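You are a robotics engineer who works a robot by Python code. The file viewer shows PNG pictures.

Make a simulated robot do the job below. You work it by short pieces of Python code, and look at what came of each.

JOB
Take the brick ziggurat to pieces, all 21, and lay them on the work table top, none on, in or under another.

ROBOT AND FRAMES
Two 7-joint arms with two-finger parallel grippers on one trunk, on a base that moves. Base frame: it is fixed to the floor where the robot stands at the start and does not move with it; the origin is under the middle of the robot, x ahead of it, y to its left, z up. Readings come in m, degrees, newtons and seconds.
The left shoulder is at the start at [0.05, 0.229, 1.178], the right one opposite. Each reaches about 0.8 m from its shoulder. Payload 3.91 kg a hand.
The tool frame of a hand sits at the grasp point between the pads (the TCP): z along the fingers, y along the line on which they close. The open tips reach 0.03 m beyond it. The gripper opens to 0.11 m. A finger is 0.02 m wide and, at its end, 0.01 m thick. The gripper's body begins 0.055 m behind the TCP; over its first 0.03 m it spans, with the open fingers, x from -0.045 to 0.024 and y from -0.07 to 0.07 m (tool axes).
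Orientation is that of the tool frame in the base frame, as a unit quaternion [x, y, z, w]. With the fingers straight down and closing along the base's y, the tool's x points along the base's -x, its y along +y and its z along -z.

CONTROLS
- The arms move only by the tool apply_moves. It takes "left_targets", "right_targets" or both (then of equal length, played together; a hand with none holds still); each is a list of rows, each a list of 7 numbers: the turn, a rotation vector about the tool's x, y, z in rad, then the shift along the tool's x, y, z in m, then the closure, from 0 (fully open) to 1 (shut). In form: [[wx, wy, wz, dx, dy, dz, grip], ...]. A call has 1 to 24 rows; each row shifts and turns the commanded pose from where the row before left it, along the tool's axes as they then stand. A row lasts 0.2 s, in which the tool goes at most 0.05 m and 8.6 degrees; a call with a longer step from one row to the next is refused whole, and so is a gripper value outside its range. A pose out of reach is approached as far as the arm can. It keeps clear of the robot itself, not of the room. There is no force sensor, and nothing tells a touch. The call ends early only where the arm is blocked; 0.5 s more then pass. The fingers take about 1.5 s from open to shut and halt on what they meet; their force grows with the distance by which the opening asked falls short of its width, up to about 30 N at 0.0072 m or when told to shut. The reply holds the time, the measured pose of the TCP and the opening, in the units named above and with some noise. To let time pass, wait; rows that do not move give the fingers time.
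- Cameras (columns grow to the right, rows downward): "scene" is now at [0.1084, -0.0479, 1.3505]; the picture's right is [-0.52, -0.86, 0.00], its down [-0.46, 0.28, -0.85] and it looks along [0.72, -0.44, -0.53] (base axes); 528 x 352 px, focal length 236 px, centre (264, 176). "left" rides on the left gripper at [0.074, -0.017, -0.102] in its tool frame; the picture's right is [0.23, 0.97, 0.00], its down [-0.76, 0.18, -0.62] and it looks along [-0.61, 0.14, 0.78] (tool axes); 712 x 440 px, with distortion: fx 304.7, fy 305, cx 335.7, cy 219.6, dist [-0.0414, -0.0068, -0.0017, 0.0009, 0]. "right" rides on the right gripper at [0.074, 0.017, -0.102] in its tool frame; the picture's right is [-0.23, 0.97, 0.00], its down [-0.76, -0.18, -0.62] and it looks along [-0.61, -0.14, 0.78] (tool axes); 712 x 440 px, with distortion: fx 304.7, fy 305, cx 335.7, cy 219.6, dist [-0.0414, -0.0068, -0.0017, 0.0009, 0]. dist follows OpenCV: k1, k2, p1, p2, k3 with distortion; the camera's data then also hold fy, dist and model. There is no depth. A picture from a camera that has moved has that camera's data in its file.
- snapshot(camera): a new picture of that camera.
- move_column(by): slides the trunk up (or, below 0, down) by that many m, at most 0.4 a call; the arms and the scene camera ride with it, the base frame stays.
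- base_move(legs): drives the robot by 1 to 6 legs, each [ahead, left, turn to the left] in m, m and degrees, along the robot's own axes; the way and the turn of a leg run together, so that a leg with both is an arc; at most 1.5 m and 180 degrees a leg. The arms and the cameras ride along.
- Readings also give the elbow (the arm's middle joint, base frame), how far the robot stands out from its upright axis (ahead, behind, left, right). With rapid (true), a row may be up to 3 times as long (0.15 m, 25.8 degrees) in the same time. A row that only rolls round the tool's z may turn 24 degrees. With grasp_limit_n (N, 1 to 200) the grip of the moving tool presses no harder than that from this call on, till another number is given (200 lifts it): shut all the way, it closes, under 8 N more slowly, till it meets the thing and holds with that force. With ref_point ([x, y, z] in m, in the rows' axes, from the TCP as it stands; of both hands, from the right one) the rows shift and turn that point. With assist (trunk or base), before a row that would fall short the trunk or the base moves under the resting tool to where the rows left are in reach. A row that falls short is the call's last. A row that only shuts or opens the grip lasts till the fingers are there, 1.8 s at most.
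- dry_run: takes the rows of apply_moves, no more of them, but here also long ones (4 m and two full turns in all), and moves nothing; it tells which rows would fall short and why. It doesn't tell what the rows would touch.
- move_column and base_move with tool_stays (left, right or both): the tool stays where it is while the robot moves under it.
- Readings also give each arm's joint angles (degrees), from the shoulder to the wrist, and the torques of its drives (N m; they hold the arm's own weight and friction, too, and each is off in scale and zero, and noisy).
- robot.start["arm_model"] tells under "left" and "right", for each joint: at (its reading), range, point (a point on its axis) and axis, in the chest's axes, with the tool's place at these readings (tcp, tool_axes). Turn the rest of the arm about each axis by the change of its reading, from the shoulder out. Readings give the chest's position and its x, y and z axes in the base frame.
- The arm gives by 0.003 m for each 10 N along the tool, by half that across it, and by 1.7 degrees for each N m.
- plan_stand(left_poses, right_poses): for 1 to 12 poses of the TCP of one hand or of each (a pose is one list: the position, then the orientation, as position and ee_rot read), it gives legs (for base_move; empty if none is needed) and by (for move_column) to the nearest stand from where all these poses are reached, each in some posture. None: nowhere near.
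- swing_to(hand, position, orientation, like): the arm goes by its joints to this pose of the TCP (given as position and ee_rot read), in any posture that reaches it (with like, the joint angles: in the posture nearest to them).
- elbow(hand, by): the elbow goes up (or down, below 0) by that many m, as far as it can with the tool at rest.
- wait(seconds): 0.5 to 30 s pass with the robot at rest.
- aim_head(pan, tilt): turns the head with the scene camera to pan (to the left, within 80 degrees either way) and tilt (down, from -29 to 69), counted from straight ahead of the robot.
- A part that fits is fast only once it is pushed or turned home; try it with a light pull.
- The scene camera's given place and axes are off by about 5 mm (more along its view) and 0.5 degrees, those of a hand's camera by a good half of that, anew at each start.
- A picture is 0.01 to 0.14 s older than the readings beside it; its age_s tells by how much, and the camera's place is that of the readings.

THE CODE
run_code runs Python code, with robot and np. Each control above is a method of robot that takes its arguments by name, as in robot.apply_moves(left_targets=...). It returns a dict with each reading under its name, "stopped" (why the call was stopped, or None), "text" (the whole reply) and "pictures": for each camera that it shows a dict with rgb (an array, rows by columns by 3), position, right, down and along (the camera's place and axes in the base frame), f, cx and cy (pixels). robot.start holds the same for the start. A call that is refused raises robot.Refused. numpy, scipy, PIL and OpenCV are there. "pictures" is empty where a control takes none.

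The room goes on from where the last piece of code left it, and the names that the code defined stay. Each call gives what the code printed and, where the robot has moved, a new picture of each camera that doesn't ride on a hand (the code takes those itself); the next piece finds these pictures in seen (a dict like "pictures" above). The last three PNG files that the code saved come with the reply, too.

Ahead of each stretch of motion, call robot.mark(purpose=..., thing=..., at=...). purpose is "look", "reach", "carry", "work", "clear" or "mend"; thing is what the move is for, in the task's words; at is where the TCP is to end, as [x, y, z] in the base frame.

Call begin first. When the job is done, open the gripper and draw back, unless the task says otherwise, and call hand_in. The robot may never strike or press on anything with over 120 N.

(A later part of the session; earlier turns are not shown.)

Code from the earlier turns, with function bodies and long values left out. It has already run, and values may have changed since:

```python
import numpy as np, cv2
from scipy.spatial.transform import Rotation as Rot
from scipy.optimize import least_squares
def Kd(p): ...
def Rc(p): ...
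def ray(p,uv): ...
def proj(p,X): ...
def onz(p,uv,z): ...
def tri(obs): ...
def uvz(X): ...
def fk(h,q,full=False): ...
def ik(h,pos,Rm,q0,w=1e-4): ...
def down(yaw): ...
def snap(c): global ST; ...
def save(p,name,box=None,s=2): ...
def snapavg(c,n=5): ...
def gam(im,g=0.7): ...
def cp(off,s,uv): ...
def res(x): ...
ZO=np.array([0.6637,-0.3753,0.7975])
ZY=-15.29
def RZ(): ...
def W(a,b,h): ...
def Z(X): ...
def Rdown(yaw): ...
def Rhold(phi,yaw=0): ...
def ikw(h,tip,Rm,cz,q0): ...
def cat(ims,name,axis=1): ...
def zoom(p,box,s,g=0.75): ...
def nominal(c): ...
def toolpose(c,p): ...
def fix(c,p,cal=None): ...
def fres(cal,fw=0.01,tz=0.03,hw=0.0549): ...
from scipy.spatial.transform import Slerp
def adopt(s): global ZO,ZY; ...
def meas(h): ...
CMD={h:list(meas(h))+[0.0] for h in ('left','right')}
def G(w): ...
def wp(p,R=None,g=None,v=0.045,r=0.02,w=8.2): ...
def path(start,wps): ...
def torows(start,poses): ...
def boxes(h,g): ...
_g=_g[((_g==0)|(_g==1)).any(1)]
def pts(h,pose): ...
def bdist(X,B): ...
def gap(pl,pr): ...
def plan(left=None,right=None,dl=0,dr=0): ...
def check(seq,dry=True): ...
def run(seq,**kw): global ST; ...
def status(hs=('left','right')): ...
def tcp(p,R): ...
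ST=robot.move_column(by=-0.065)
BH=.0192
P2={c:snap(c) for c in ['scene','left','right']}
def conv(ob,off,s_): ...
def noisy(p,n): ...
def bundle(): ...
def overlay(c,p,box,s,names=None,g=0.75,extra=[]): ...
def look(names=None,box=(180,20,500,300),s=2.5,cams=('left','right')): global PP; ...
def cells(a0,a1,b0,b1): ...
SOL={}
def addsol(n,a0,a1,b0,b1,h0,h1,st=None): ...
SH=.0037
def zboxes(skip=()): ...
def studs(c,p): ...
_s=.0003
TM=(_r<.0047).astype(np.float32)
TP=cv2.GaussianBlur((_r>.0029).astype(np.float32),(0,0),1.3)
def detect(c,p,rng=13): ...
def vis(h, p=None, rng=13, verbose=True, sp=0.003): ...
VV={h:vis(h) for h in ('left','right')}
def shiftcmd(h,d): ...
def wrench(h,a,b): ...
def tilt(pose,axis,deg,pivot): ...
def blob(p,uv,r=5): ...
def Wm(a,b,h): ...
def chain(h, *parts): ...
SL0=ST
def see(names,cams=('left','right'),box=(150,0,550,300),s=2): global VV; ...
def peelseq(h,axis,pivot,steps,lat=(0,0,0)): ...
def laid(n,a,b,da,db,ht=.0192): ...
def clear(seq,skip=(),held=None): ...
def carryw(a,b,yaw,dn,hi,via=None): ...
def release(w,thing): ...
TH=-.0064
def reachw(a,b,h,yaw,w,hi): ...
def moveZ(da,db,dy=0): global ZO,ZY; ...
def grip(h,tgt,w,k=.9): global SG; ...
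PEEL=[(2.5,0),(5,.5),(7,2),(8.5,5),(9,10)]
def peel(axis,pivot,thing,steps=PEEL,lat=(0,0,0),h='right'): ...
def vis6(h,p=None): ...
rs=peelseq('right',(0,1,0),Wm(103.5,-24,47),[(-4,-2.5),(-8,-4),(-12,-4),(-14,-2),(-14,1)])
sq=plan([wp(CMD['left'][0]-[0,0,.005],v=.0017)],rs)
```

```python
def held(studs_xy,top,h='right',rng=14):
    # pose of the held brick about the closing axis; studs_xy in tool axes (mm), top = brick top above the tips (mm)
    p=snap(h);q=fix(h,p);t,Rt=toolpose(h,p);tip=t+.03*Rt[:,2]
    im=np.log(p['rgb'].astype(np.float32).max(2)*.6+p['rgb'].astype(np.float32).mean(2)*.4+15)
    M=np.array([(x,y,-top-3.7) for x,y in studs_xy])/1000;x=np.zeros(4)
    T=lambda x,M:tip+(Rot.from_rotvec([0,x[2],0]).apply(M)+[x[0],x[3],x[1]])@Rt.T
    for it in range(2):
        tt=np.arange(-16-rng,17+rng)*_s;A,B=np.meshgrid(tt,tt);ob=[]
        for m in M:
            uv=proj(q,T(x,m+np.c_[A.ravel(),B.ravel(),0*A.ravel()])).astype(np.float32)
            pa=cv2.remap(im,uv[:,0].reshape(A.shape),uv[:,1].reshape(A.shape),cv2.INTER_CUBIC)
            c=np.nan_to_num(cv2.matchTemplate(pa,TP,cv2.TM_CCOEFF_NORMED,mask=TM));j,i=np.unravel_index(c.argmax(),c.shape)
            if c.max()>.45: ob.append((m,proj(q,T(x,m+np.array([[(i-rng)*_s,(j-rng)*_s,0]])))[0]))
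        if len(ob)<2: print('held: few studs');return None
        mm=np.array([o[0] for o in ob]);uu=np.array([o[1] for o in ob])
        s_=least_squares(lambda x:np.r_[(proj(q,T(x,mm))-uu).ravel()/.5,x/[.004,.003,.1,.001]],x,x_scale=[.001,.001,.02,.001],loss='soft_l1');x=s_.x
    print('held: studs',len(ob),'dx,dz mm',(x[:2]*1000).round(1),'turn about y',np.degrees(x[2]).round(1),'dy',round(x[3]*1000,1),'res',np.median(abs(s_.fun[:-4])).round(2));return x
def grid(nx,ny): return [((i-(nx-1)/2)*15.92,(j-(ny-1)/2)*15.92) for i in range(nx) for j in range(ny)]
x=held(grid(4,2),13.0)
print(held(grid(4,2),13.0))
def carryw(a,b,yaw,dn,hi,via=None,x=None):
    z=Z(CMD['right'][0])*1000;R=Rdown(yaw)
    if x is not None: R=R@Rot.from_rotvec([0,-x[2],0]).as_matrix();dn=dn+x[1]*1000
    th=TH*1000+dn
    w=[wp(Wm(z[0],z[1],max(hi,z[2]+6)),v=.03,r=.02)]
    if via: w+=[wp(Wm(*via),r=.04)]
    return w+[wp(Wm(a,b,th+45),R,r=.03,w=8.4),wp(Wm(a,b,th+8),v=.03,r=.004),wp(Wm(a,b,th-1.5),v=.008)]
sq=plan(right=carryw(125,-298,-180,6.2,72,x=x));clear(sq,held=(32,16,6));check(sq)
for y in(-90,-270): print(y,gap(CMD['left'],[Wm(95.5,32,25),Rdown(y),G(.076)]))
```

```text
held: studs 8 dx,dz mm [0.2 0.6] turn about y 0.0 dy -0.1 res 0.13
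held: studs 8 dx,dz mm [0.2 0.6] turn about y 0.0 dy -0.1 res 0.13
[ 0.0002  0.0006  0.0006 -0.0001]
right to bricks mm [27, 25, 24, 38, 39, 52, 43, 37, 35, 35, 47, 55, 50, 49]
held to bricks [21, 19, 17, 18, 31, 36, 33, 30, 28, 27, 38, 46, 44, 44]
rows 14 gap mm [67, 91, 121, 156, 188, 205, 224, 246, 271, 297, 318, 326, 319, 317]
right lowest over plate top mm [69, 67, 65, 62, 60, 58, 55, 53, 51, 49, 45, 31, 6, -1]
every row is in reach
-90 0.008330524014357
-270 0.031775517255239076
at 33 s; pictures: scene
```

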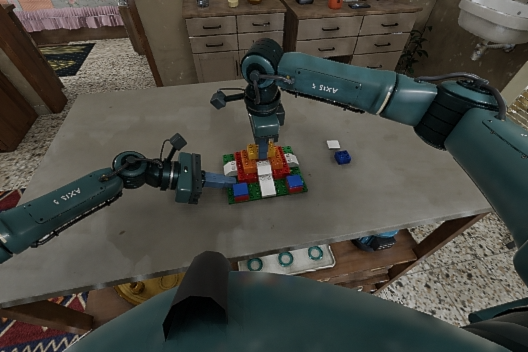

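```python
def put(sq,thing,key,w,da,db,ht=.0192):
    robot.mark(purpose='carry',thing=thing,at=tcp(*sq['right'][-1][:2]))
    run(sq);z=Z(meas('right')[0])*1000;print('placed',thing,'tip',z.round(1),'cmd h',round(Z(CMD['right'][0])[2]*1000,1),'w',ST['right_width'])
    global PLP
    PLP=snap('right');assert ST['right_width']>w-.017,'lost'
    release(w,thing);laid(key,z[0],z[1],da,db,ht)
def go(sq,thing,mingap=.006):
    n=len(sq['right']);g=min(gap(sq.get('left',[CMD['left']]*n)[i],sq['right'][i]) for i in range(n));print('min gap',round(g*1000));assert g>mingap
    clear(sq);robot.mark(purpose='reach',thing=thing,at=tcp(*sq['right'][-1][:2]));run(sq)
put(sq,'yellow brick','yel',.044,64,32)
save(gam(snap('scene')['rgb']),'b.png',(210,120,390,220),8)
sq=plan(right=reachw(95.5,31.8,25.5,-270,.076,68));check(sq)
```

```text
placed yellow brick tip [ 126.9 -299.8    0.9] cmd h -1.1 w 0.0305
rows 14 gap mm [325, 309, 278, 250, 222, 197, 173, 152, 132, 108, 79, 56, 37, 32]
right lowest over plate top mm [27, 46, 48, 50, 52, 55, 57, 59, 62, 64, 66, 55, 35, 25]
every row is in reach
at 36 s; pictures: scene, b.png
```

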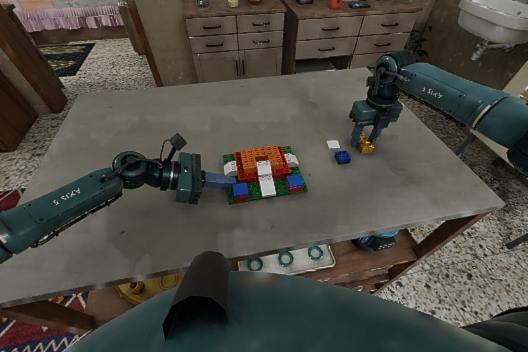

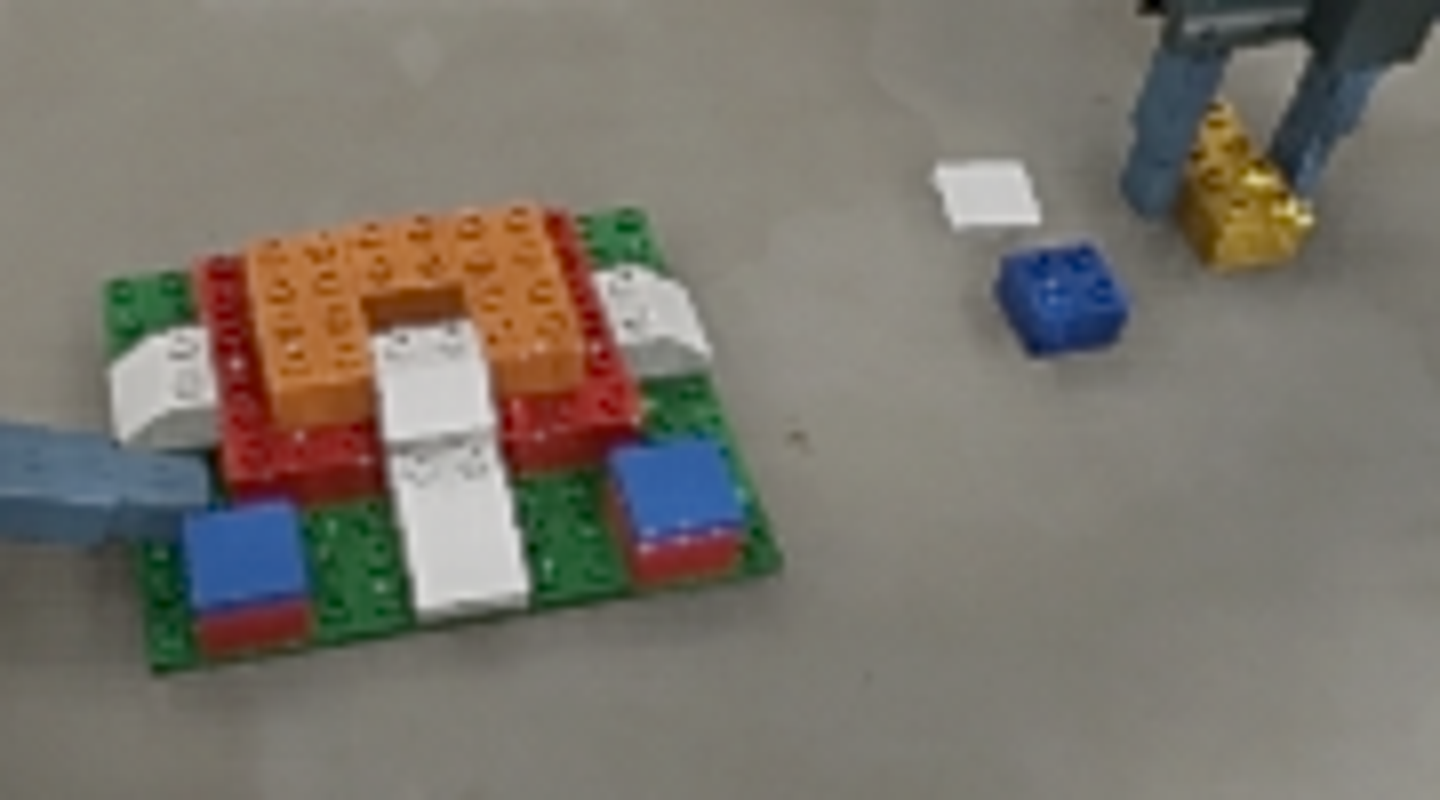

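```python
def dense(seq,k=4):
    out=[]
    for a,b in zip(seq[:-1],seq[1:]):
        sl=Slerp([0,1],Rot.from_matrix([a[1],b[1]]))
        out+=[[a[0]+(b[0]-a[0])*t,sl(t).as_matrix(),b[2]] for t in np.arange(1,k+1)/k]
    return out
def go(sq,thing,mingap=.006,minc=.001):
    n=len(sq['right']);g=min(gap(sq.get('left',[CMD['left']]*n)[i],sq['right'][i]) for i in range(n))
    B=zboxes().copy();B[:,1,2]+=SH;c=[bdist((pts('right',q)-ZO)@RZ(),B).min() for q in dense(sq['right'],2)]
    print('min gap',round(g*1000),'to bricks',[int(1000*v) for v in c]);assert g>mingap and min(c)>minc
    robot.mark(purpose='reach',thing=thing,at=tcp(*sq['right'][-1][:2]));run(sq)
def reachw(a,b,h,yaw,w,hi,lift=45):
    z=Z(CMD['right'][0])*1000
    y0=np.degrees(Rot.from_matrix(CMD['right'][1]@Rdown(yaw).T).as_rotvec()[2])
    return [wp(Wm(z[0],z[1],lift),v=.03,r=.015),wp(Wm(a,b,hi),Rdown(yaw+np.clip(y0,-4,4)),G(w),r=.02,w=8.4),wp(Wm(a,b,h+20),Rdown(yaw),v=.02,r=.004),wp(Wm(a,b,h),v=.011)]
sq=plan(right=reachw(95.5,32.5,25.5,-270,.076,72,50));go(sq,'left orange brick')
status(['right']);see(['oL'])
```

```text
min gap 32 to bricks [26, 34, 35, 36, 37, 40, 39, 40, 41, 42, 42, 42, 32, 25, 23, 24, 25, 25, 26, 27, 26, 25, 16, 9, 6, 6, 6, 2]
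right tip [97.4 32.3 24.4] err mm [ 1.9 -0.2 -1.1] deg [0.01 0.07 0.07] w 0.0765 q [68.5, 16.3, -69.2, 77.3, -113.5, 98.9, 146.0] tq [13.95, -0.27, 5.18, 2.85, 0.0, -0.1, -0.22]
left studs 26 med res px 0.37 tip [48.8 74.3  9.9] -cmd [2.2 0.3 9.4] deg [-0.92 -0.41  0.04] -reading [-0.4  0.3  0.9]
right studs 29 med res px 0.5 tip [96.3 33.3 25. ] -cmd [ 0.8  0.8 -0.5] deg [0.01 0.12 0.19] -reading [-0.9  0.9  0.6]
at 40 s; pictures: scene, a.png
```

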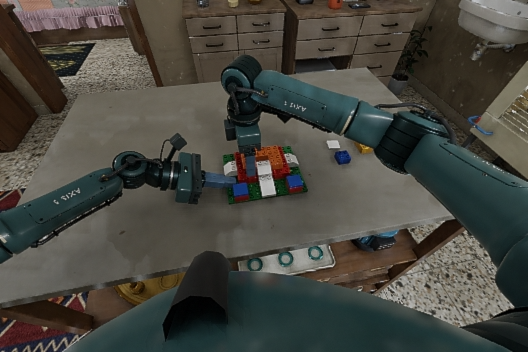

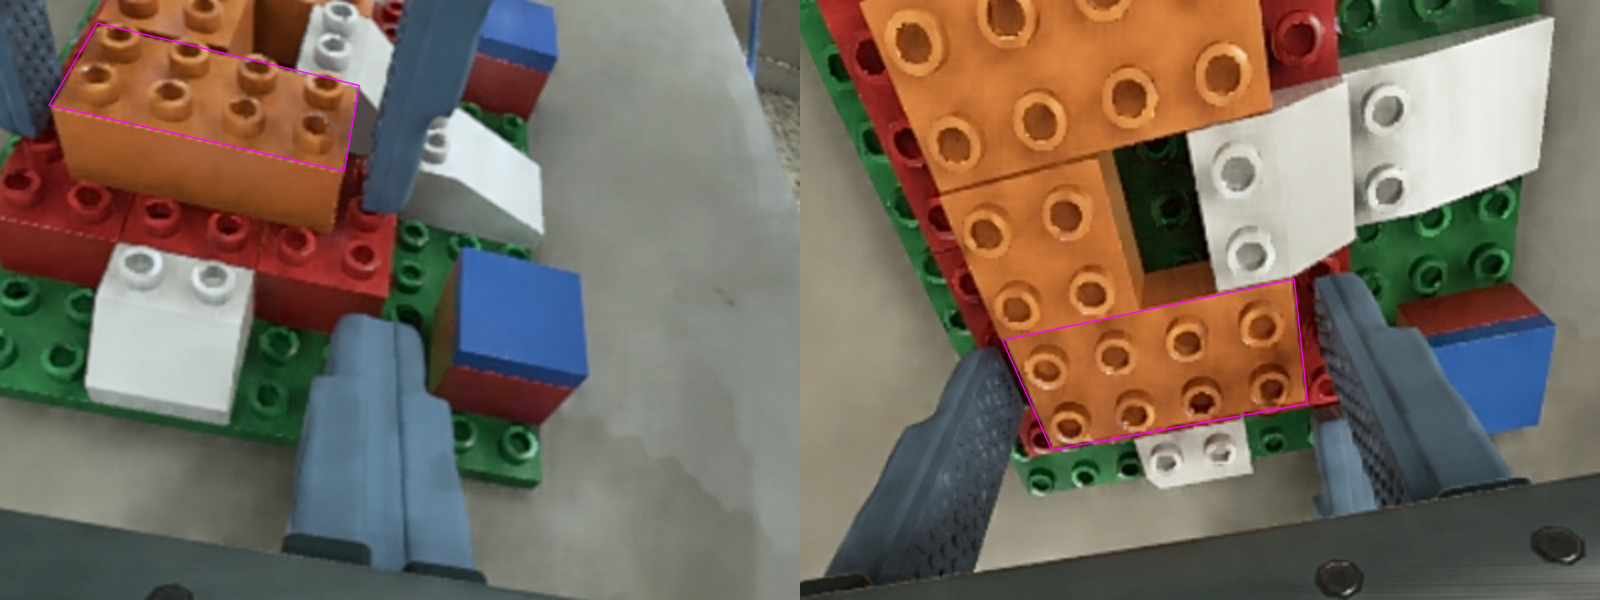

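```python
PEEL2=[(2,.5,0),(4.5,2,.3),(7,4,1),(9,6,2.5),(10,7,6),(10,7,11)]
def peel2(d1,d2,pivot,thing,steps=PEEL2,h='right',k1=1,k2=1):
    # d1: main direction in which the top leans (a,b), d2: the side direction
    ax=lambda d:np.cross([0,0,1],[d[0],d[1],0]);out=[]
    for t1,t2,up in steps:
        v=ax(d1)*t1*k1+ax(d2)*t2*k2;n=np.linalg.norm(v);q=tilt(CMD[h],v/n,n,pivot);out.append([q[0]+[0,0,up/1000],q[1],q[2]])
    sq=plan(**{h:out});g=min(gap(CMD['left'],q) for q in out);print('gap',round(g*1000));assert g>.003
    robot.mark(purpose='work',thing=thing,at=tcp(*out[-1][:2]))
    run(sq);print('R',wrench('right',SG,ST),'L',wrench('left',SG,ST),'w',ST[h+'_width'])
grip('right',Wm(95.5,31.8,25.5),.064)
peel2((1,0),(0,1),Wm(127.4,47.8,19.2),'left orange brick')
del SOL['oL'];del SOL['red']
addsol('rF',3,5,-4,4,0,BH);addsol('rB',7,9,-4,4,0,BH);addsol('rML',5,7,2,4,0,BH);addsol('rMR',5,7,-4,-2,0,BH)
vis6('left');x=held(grid(2,4),13);see(['rML'])
```

```text
gripped 0.0625 t 40.9
gap 44
R (array([ 0.5,  2.1, -1.4]), array([-0.3 ,  0.64, -0.07])) L (array([-1.4,  0.1,  0.7]), array([ 0.28, -0.14,  0.33])) w 0.0625
left 30 res 0.09404647273650825 plate rot deg [0.3 0.1 0.3] corners [array([ 0., 96., -0.]), array([  2., -96.,  -1.]), array([159.,  97.,  -1.]), array([161., -95.,  -2.])]
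held: studs 8 dx,dz mm [0.3 0.8] turn about y -1.5 dy 0.1 res 0.01
left studs 29 med res px 0.42 tip [48.8 74.1  9.7] -cmd [2.2 0.1 9.2] deg [-0.94 -0.4  -0.26] -reading [-0.2 -0.4  0.6]
right studs 32 med res px 0.63 tip [96.6 33.5 44.1] -cmd [-0.6  0.4  0.3] deg [ 0.06 -0.23 -0.31] -reading [-1.7  1.2  0.8]
at 43 s; pictures: scene, a.png
```

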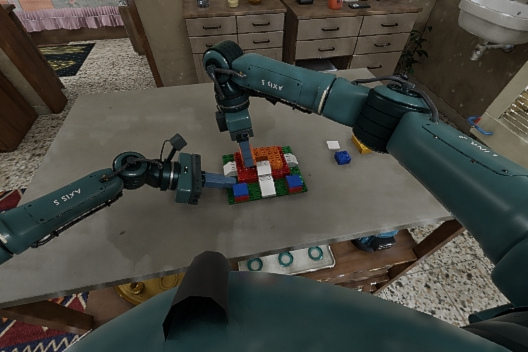

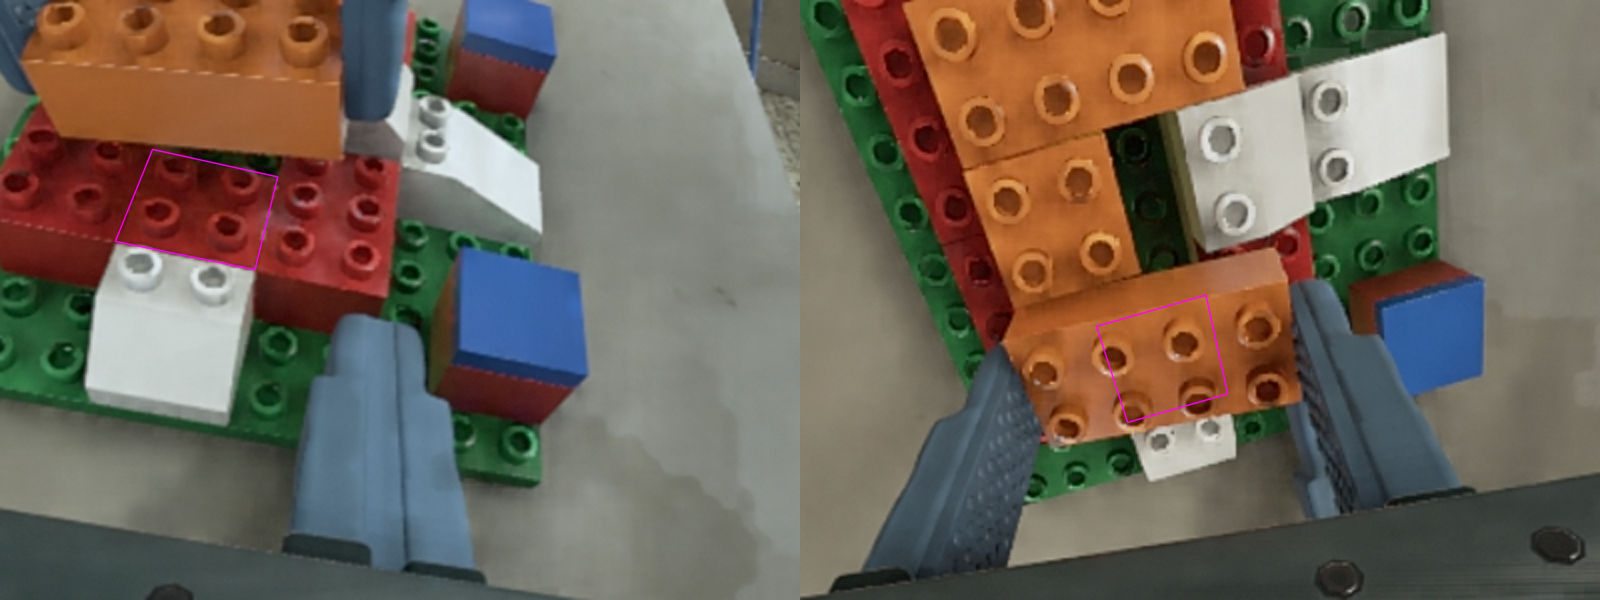

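```python
sq=plan(right=carryw(35,-298,-270,6.3,68,x=x));clear(sq,held=(16,32,7))
put(sq,'left orange brick','oL',.076,64,32)
sq=plan(right=reachw(96,78,6.5,-270,.041,66,50));print([int(1000*gap(CMD['left'],q)) for q in sq['right']]);clear(sq)
PS=snap('left');save(gam(PS['rgb']),'b.png',(100,0,450,230),4)
```

```text
right to bricks mm [23, 19, 18, 34, 51, 37, 34, 43, 51, 46, 45]
held to bricks [12, 9, 7, 24, 41, 28, 24, 29, 28, 27, 27]
placed left orange brick tip [  36.5 -296.9    1.3] cmd h -0.8 w 0.0625
[336, 328, 289, 253, 216, 175, 135, 98, 67, 33, 17, 10, 3, 3]
right to bricks mm [12, 34, 35, 38, 57, 34, 19, 19, 21, 42, 25, 7, 4, 2]
at 46 s; pictures: scene, b.png
```

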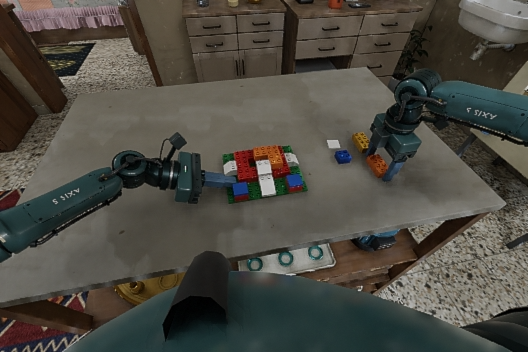

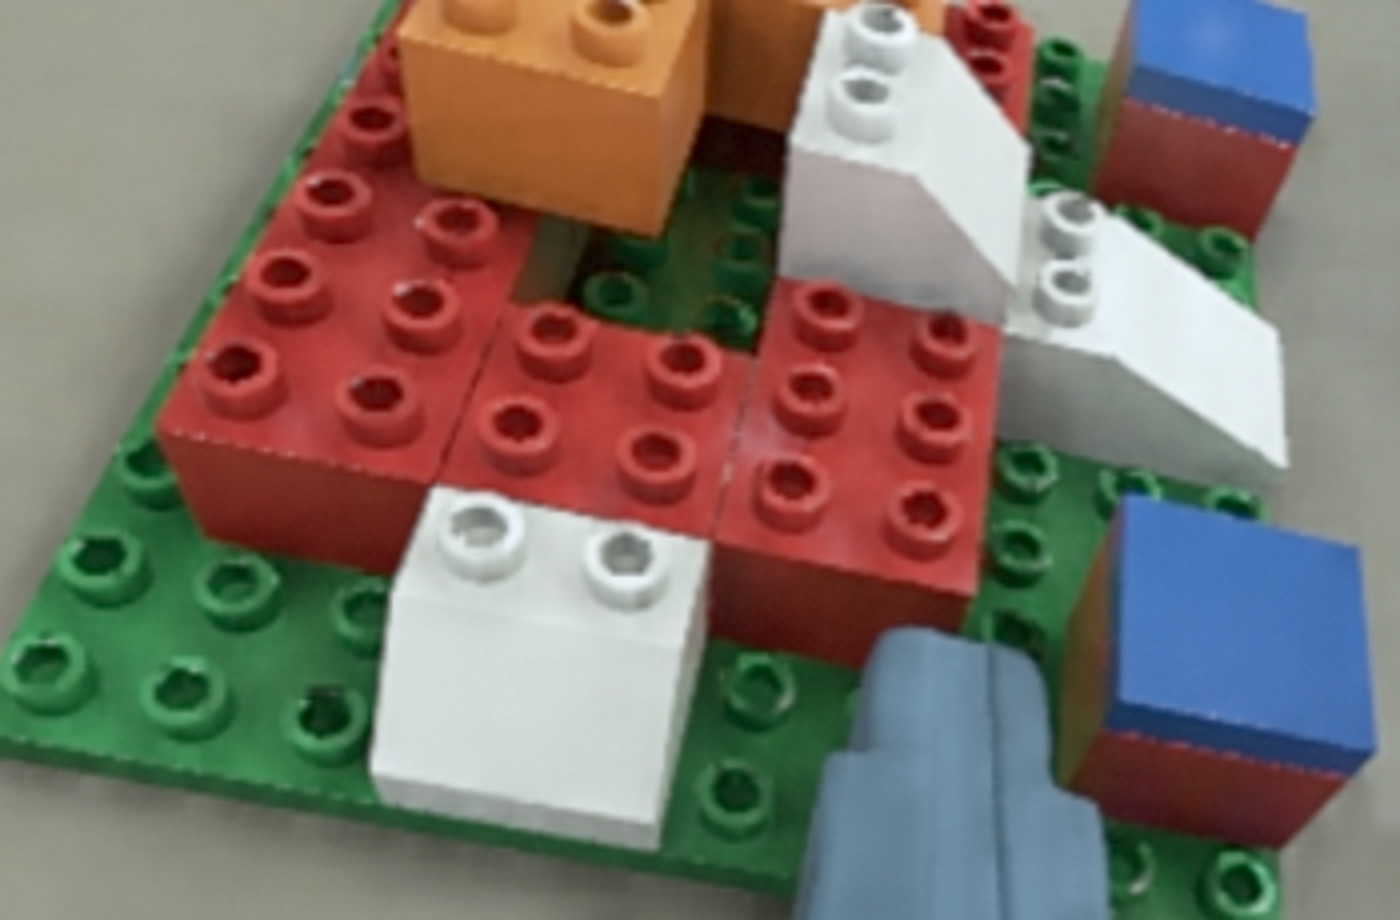

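```python
_gap=gap
LOFF=np.array([.002,0,.009])
def gap(pl,pr): return _gap([pl[0]+RZ()@LOFF,pl[1],pl[2]],pr)
z=Z(CMD['right'][0])*1000
sq=plan(right=[wp(Wm(z[0],z[1],50),v=.03,r=.015),wp(Wm(96.5,79,66),g=G(.041),r=.025),wp(Wm(96.5,80,32),v=.017)])
go(sq,'left white slope');status(['right']);see(['sL'])
```

```text
min gap 4 to bricks [23, 34, 36, 35, 36, 38, 45, 54, 40, 32, 30, 18, 18, 19, 20, 21, 30, 40, 33, 25, 17, 9]
Traceback (most recent call last):
  File "code37", line 7, in <module>
    go(sq,'left white slope');status(['right']);see(['sL'])
    ~~^^^^^^^^^^^^^^^^^^^^^^^
  File "code34", line 11, in go
    print('min gap',round(g*1000),'to bricks',[int(1000*v) for v in c]);assert g>mingap and min(c)>minc
                                                                               ^^^^^^^^^^^^^^^^^^^^^^^^
AssertionError
at 46 s; pictures: none, as the robot has not moved
```

```python
def who(pl,pr):
    pl=[pl[0]+RZ()@LOFF,pl[1],pl[2]];n=len(_g)
    d=bdist((pts('left',pl)-pr[0])@pr[1]+[0,0,.03],boxes('right',pr[2])).reshape(-1,n,9).min(1)
    d2=bdist((pts('right',pr)-pl[0])@pl[1]+[0,0,.03],boxes('left',pl[2])).reshape(-1,n,9).min(1).T
    d=np.minimum(d,d2);N=['body','wrist','cam']+['tip','mid','car']*2
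    return [(N[i],N[j],int(d[i,j]*1000)) for i,j in zip(*np.where(d<.016))]
for h in(66,45,32,20,6.5): print(h,who(CMD['left'],[Wm(96.5,80,h),Rdown(-270),G(.041)]))
save(gam(P2['scene']['rgb']),'a.png',(100,60,320,190),7)
```

```text
66 [('cam', 'body', 15)]
45 [('cam', 'body', 15), ('mid', 'tip', 15)]
32 [('cam', 'body', 15), ('tip', 'tip', 8), ('mid', 'tip', 4)]
20 [('cam', 'body', 15), ('tip', 'tip', 7), ('tip', 'mid', 13), ('mid', 'tip', 2), ('mid', 'mid', 10)]
6.5 [('tip', 'tip', 7), ('tip', 'mid', 2), ('mid', 'tip', 2), ('mid', 'mid', -1), ('tip', 'mid', 12), ('mid', 'mid', 12)]
at 46 s; pictures: a.png
```

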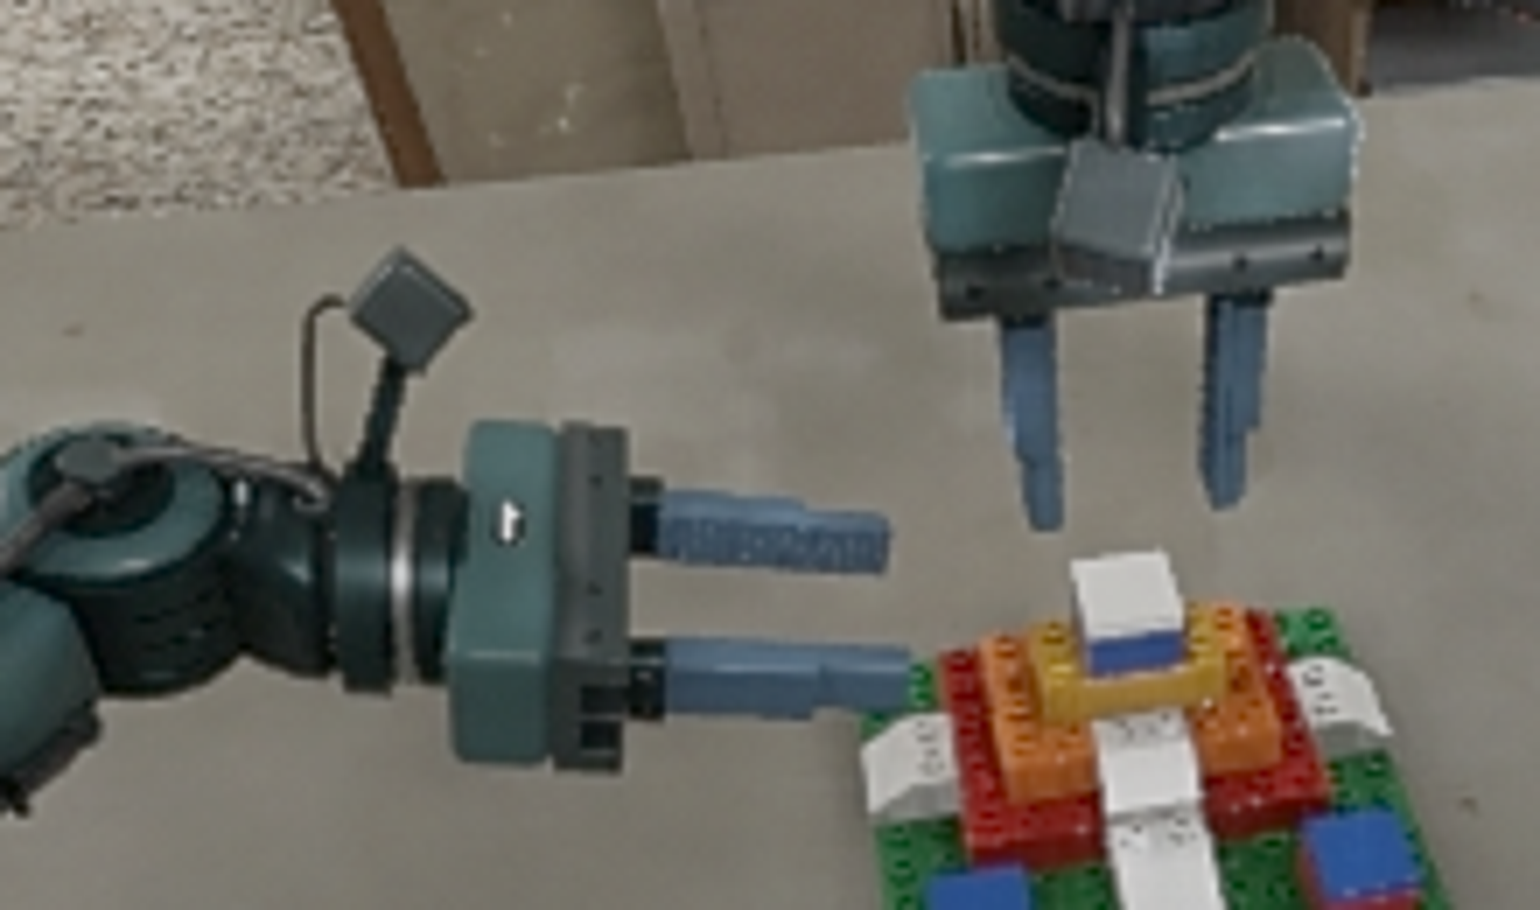

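```python
print(who(CMD['left'],[Wm(96.5,78,8.5),Rdown(-270),G(.040)]))
sq=plan(right=[wp(Wm(z[0],z[1],50),v=.03,r=.015),wp(Wm(97,77,66),g=G(.040),r=.025),wp(Wm(97,78,33),v=.017)])
go(sq,'left white slope',mingap=.004);status(['right']);see(['sL'])
```

```text
[('tip', 'tip', 7), ('tip', 'mid', 3), ('mid', 'tip', 2), ('mid', 'mid', 1), ('tip', 'mid', 12), ('mid', 'mid', 12)]
min gap 6 to bricks [22, 34, 37, 35, 36, 38, 44, 55, 41, 33, 30, 18, 18, 19, 20, 21, 28, 40, 33, 26, 18, 10]
right tip [98.8 76.7 32.9] err mm [ 1.8 -1.3 -0.1] deg [-0.26 -0.02 -0.02] w 0.0406 q [77.5, 9.8, -81.2, 70.8, -104.6, 93.6, 150.3] tq [14.34, -0.25, 5.52, 2.0, 0.02, -0.07, -0.25]
left studs 19 med res px 0.34 tip [48.8 74.3  9.9] -cmd [2.2 0.3 9.4] deg [-0.89 -0.5  -0.05] -reading [-0.3  1.   1.1]
right studs 24 med res px 0.31 tip [97.3 76.6 32.2] -cmd [ 0.3 -1.4 -0.8] deg [-0.25  0.02 -0.04] -reading [-1.5 -0.2 -0.6]
at 49 s; pictures: scene, a.png
```

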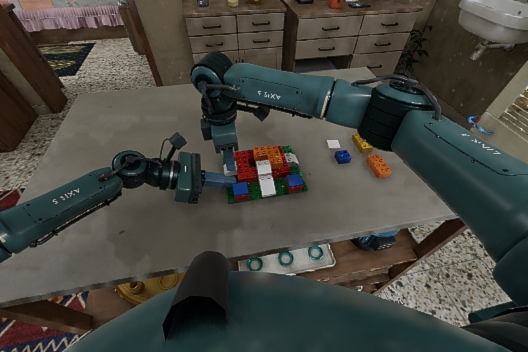

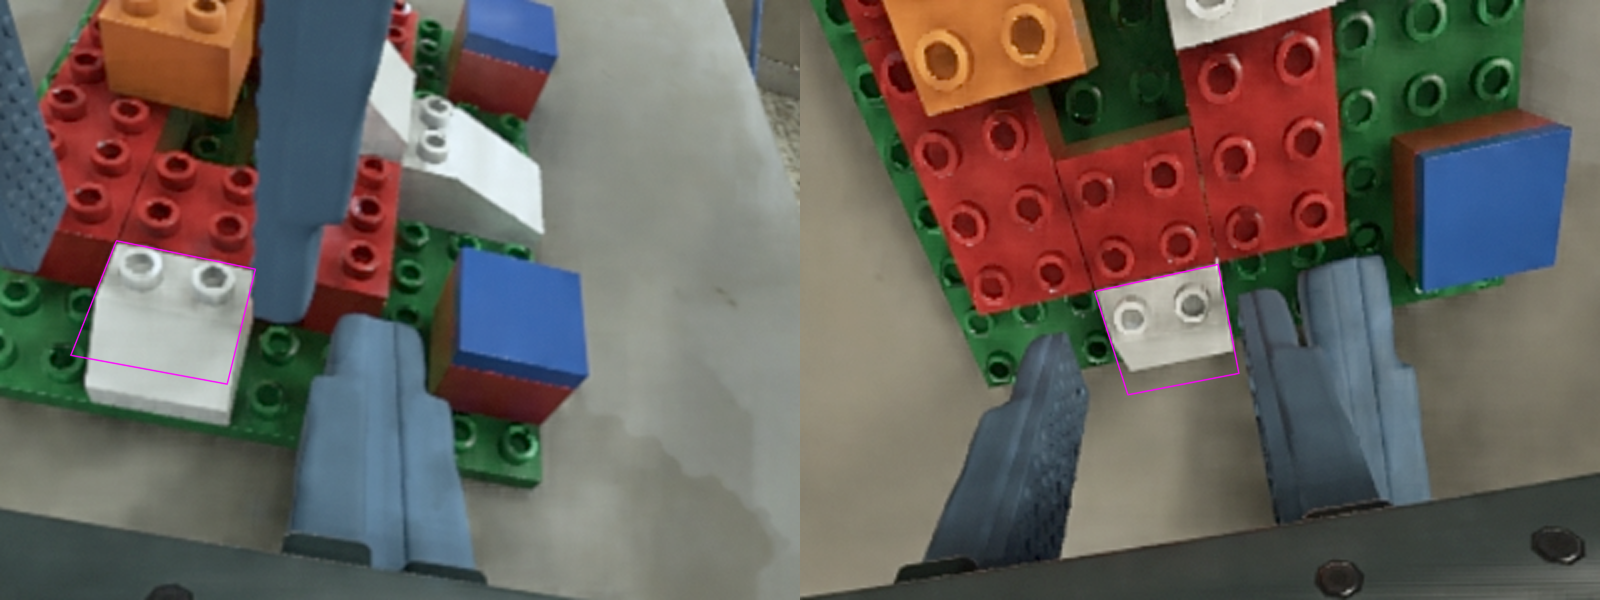

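```python
CMD['right'][0]=CMD['right'][0]+.7*(VV['right'][0]-CMD['right'][0])
run(plan(right=[wp(Wm(96.5,77.5,8.5),v=.009)]));VV['right']=vis('right');print(wrench('left',SG,ST))
assert abs(Z(VV['right'][0])[2]-.0085)<.003
grip('right',Wm(95.5,77.5,8),.032)
peel2((1,0),(0,1),Wm(111.4,95.5,0),'left white slope',k2=.5)
del SOL['sL']
vis6('left');x=held([(8,-8),(8,8)],11.2);see(['rML'])
```

```text
right studs 22 med res px 0.36 tip [97.7 77.7  9.3] -cmd [1.2 0.2 0.8] deg [-0.18  0.01 -0.03] -reading [-1.7  0.7 -0.5]
(array([ 2.7, -0.8, -1.2]), array([-0.2 ,  0.24, -0.65]))
gripped 0.0304 t 50.7
gap 5
R (array([5. , 4.9, 0.2]), array([-0.97,  1.19,  0.14])) L (array([ 0.3, -0.1,  0.6]), array([0.14, 0.01, 0.01])) w 0.0304
left 19 res 0.37676307071389203 plate rot deg [0.3 0.  0.2] corners [array([ 0., 95., -1.]), array([  1., -97.,  -2.]), array([159.,  96.,  -1.]), array([160., -96.,  -2.])]
held: studs 2 dx,dz mm [-1.9  0.1] turn about y 0.9 dy -0.3 res 1.38
left studs 18 med res px 0.47 tip [48.9 74.2  9.7] -cmd [2.3 0.2 9.2] deg [-0.9  -0.44 -0.11] -reading [-0.1  0.8  0.9]
right studs 28 med res px 0.39 tip [96.1 78.9 23.3] -cmd [-1.2  0.8  0.6] deg [-0.07  0.04 -0.17] -reading [-1.5 -0.7 -1.3]
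at 52 s; pictures: scene, a.png
```

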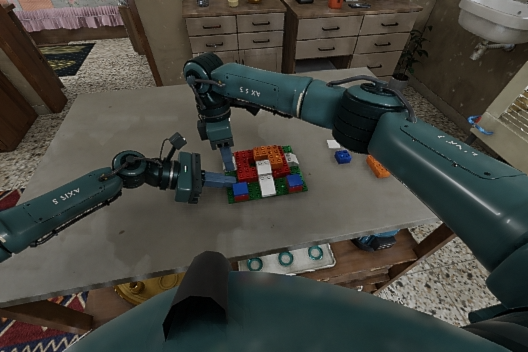

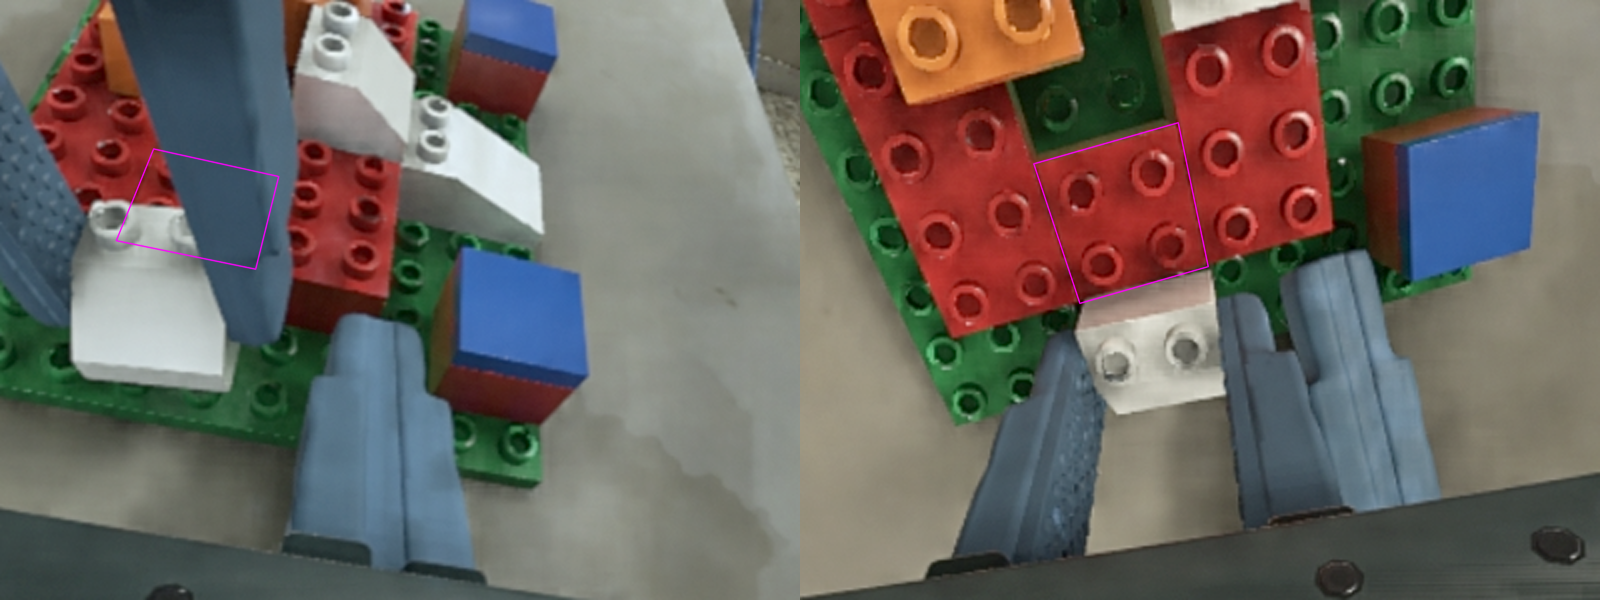

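```python
shiftcmd('left',(1.5,0,0.5))
LS=chain('left',(3,None),[wp(Wm(48.5,76,38),v=.02,r=.012),wp(Wm(95.5,46,46),v=.025,r=.01),wp(Wm(95.5,43,36),v=.008)])
sq=plan(LS,carryw(20,-220,-270,8,66));clear(sq,held=(16,16,8));LOFF=np.zeros(3);print([int(1000*gap(a,b)) for a,b in zip(sq['left'],sq['right'])])
put(sq,'left white slope','sL',.044,32,32)
VL=vis('left');SL0=ST
CMD['left'][0]=CMD['left'][0]+.8*(VL[0]-CMD['left'][0])
LW=[wp(Wm(95.5,42.7,28),v=.004),wp(Wm(95.5,42.7,20),v=.002)]
sq=plan(LW,reachw(95.5,-32.5,25.5,-270,.076,66,50));go(sq,'right orange brick (left hand presses the red tier)')
LOFF=np.array([0,0,.009]);status();print(wrench('left',SL0,ST));see(['oR','rML'])
```

```text
left to bricks mm [-4, -4, -4, 5, 8, 10, 12, 10, 4, 4, 4]
right to bricks mm [27, 31, 18, 15, 19, 34, 57, 45, 41, 35, 34]
held to bricks [18, 21, 9, 6, 9, 24, 46, 35, 33, 32, 32]
[9, 39, 73, 97, 133, 151, 174, 205, 225, 219, 217]
placed left white slope tip [  20.9 -217.9    2.1] cmd h 0.1 w 0.0304
left studs 44 med res px 0.31 tip [97.5 42.8 35.4] -cmd [ 2.  -0.2 -0.6] deg [ 0.11 -0.2  -0.1 ] -reading [ 1.9 -2.6 -0.6]
min gap 67 to bricks [23, 34, 38, 48, 49, 39, 33, 30, 21, 22, 14, 8, 6, 6, 6, 2]
left tip [94.2 44.1 28.1] err mm [-1.3  1.4  8.1] deg [-0.79 -0.51 -0.07] w 0.0 q [58.0, 25.7, -73.5, 73.6, -55.1, 46.7, -76.0] tq [7.2, 1.06, 0.38, -0.24, -1.07, 0.4, -0.11]
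right tip [ 95.7 -32.5  25.3] err mm [ 0.2 -0.  -0.2] deg [-0.04 -0.15  0.12] w 0.0766 q [74.6, 28.1, -78.8, 83.4, -104.0, 92.2, 144.2] tq [13.6, -0.35, 5.71, 1.57, 0.01, -0.13, -0.3]
(array([  4.8,  -1.7, -14.2]), array([-0.63,  0.38, -1.19]))
left studs 43 med res px 0.52 tip [96.5 42.4 28.7] -cmd [ 1.  -0.3  8.7] deg [-0.86 -0.53 -0.06] -reading [ 2.3 -1.5  0.5]
right studs 33 med res px 0.44 tip [ 97.2 -33.5  26. ] -cmd [ 1.7 -1.   0.5] deg [-0.12 -0.11 -0.04] -reading [ 1.4 -0.8  0.8]
at 58 s; pictures: scene, a.png
```

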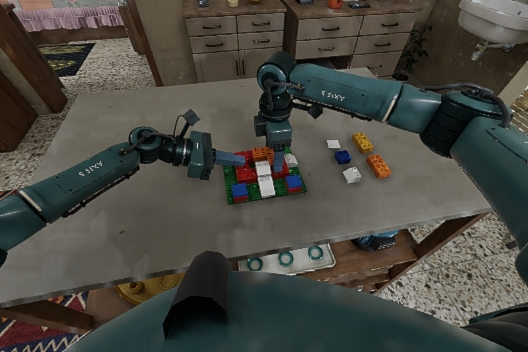

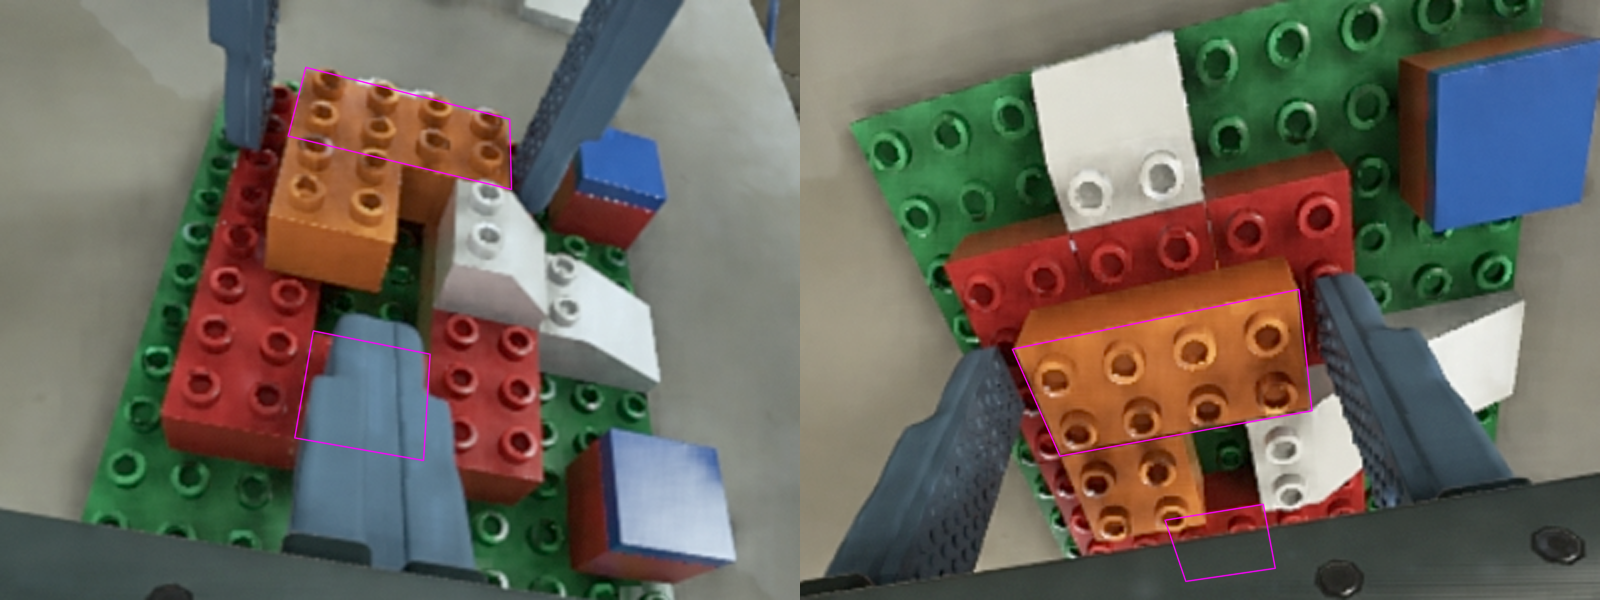

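```python
def settle(k=.5):
    # follow small slides of the plate: both cameras' readings against the stud fits
    global ZO
    d=[VV[h][0]-meas(h)[0] for h in VV if VV[h] and len(VV[h][3])>8]
    if not d: return
    d=k*np.mean(d,0);d[2]=0;ZO=ZO-d
    for h in VV:
        if VV[h]: VV[h]=(VV[h][0]-d,)+tuple(VV[h][1:])
    print('plate shift mm',(RZ().T@-d*1000).round(1))
settle(.9)
grip('right',Wm(95.5,-31.8,25.5),.064)
peel2((-1,0),(0,-1),Wm(63.7,-47.8,19.2),'right orange brick')
del SOL['oR']
vis6('left');x=held(grid(2,4),13);see(['rMR'])
```

```text
plate shift mm [-1.8  1.2  0. ]
gripped 0.0624 t 59.5
gap 59
R (array([ 2.9,  0.3, -2.6]), array([ 0.06, -0.11,  0.03])) L (array([ 2.7,  0.8, -1. ]), array([-0.4 ,  0.24, -0.64])) w 0.0624
left 44 res 0.392379329231261 plate rot deg [ 0.2 -0.1 -0.2] corners [array([ 0., 97.,  0.]), array([ -0., -95.,  -0.]), array([159.,  96.,   1.]), array([159., -96.,   0.])]
held: studs 8 dx,dz mm [ 0.1 -0.2] turn about y -1.0 dy -0.2 res 0.14
left studs 45 med res px 0.49 tip [96.5 42.3 28.5] -cmd [-0.7  0.8  8.5] deg [-0.81 -0.49  0.07] -reading [-0.3 -0.3 -0.3]
right studs 27 med res px 0.49 tip [ 92.9 -32.4  45. ] -cmd [-0.8  0.6  1.2] deg [-0.    0.08  0.32] -reading [-0.3 -1.1  0.4]
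at 61 s; pictures: scene, a.png
```

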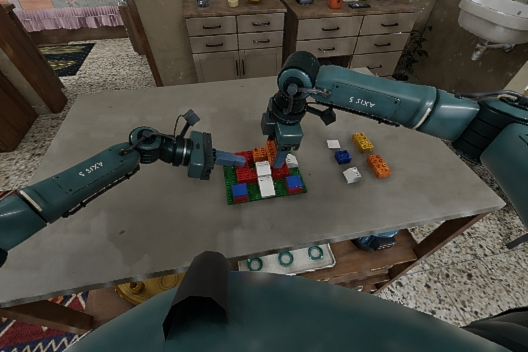

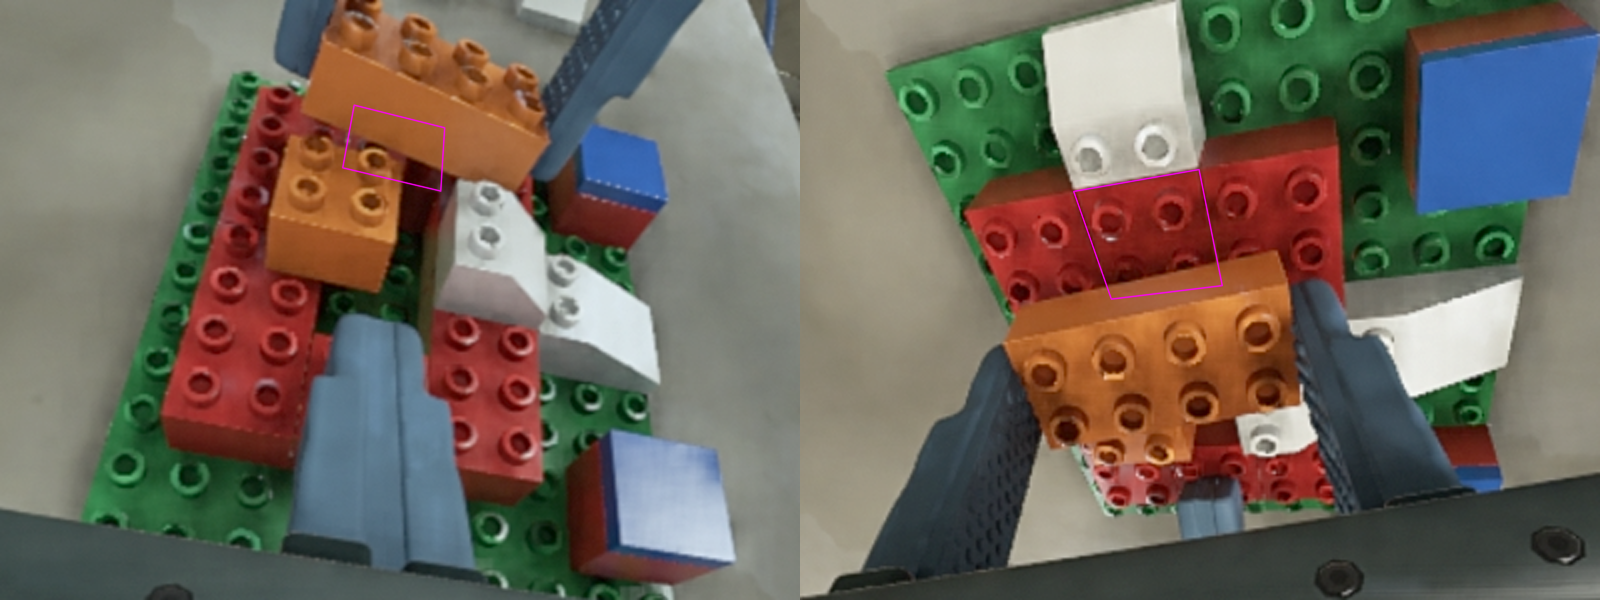

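```python
sq=plan(right=carryw(-54,-298,-270,6.3,58,x=x));clear(sq,held=(16,32,7))
put(sq,'right orange brick','oR',.076,64,32)
sq=plan(right=reachw(95.5,-79,7,-270,.044,48,45));go(sq,'right white slope')
status(['right']);see(['sR'])
```

```text
right to bricks mm [31, 31, 45, 43, 32, 35, 46, 49, 44, 43]
held to bricks [20, 15, 33, 33, 25, 25, 26, 26, 26, 26]
placed right orange brick tip [ -54.5 -296.8    0.4] cmd h -1.8 w 0.0624
min gap 89 to bricks [18, 28, 29, 29, 29, 29, 29, 32, 41, 47, 34, 25, 22, 21, 13, 6, 5, 5, 5, 3]
right tip [ 96.1 -79.    7.4] err mm [ 0.6 -0.   0.4] deg [-0.23  0.04 -0.15] w 0.0446 q [71.5, 34.4, -78.2, 85.2, -105.3, 90.0, 140.0] tq [13.26, 0.21, 5.79, 1.7, -0.02, -0.11, -0.27]
left studs 52 med res px 0.43 tip [96.6 42.3 28.7] -cmd [-0.7  0.8  8.7] deg [-0.85 -0.51  0.23] -reading [-0.4  0.1 -0.1]
right studs 12 med res px 0.36 tip [ 96.4 -78.9   6.8] -cmd [ 0.9  0.1 -0.2] deg [-0.24  0.02  0.02] -reading [ 0.4  0.1 -0.5]
at 68 s; pictures: scene, a.png
```

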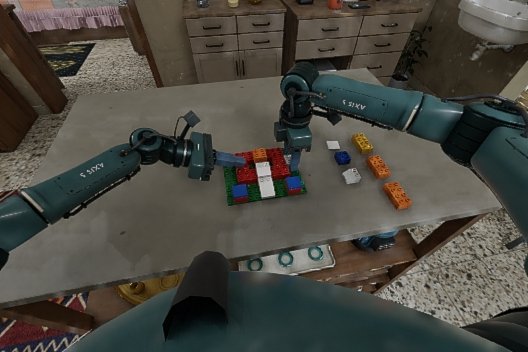

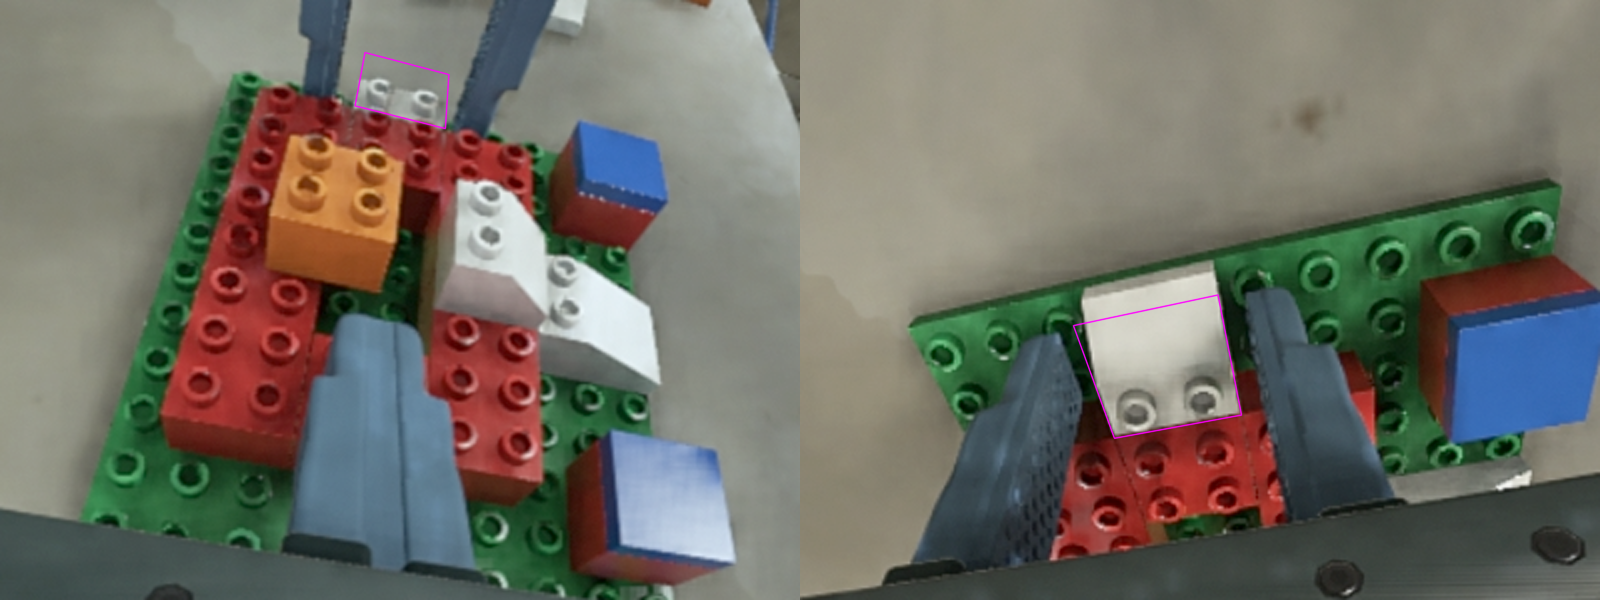

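```python
settle()
grip('right',Wm(95.5,-78.5,7),.032)
peel2((-1,0),(0,-1),Wm(79.6,-95.5,0),'right white slope')
del SOL['sR']
vis6('left');x=held([(-7,-8),(-7,8)],12.2);see(['rMR'])
```

```text
plate shift mm [-0.1  0.   0. ]
gripped 0.0304 t 69.0
gap 90
R (array([0.4, 2.1, 0.3]), array([ 0.28, -0.4 , -0.06])) L (array([ 1.5, -0.6,  0.1]), array([ 0.16,  0.12, -0.14])) w 0.0304
left 48 res 0.2972534978479331 plate rot deg [ 0.1  0.  -0.7] corners [array([ 1., 98.,  1.]), array([ -1., -94.,   1.]), array([160.,  96.,   1.]), array([158., -96.,   1.])]
held: studs 2 dx,dz mm [0.2 0.6] turn about y 0.1 dy -0.2 res 0.08
left studs 48 med res px 0.49 tip [96.6 42.2 28.4] -cmd [-0.7  0.7  8.4] deg [-0.95 -0.38  0.42] -reading [-1.5  0.1 -1.2]
right studs 16 med res px 0.24 tip [ 93.4 -78.6  22.1] -cmd [-0.4  1.  -0.6] deg [-0.22  0.14  0.45] -reading [ 1.8  0.5 -1.1]
at 71 s; pictures: scene, a.png
```

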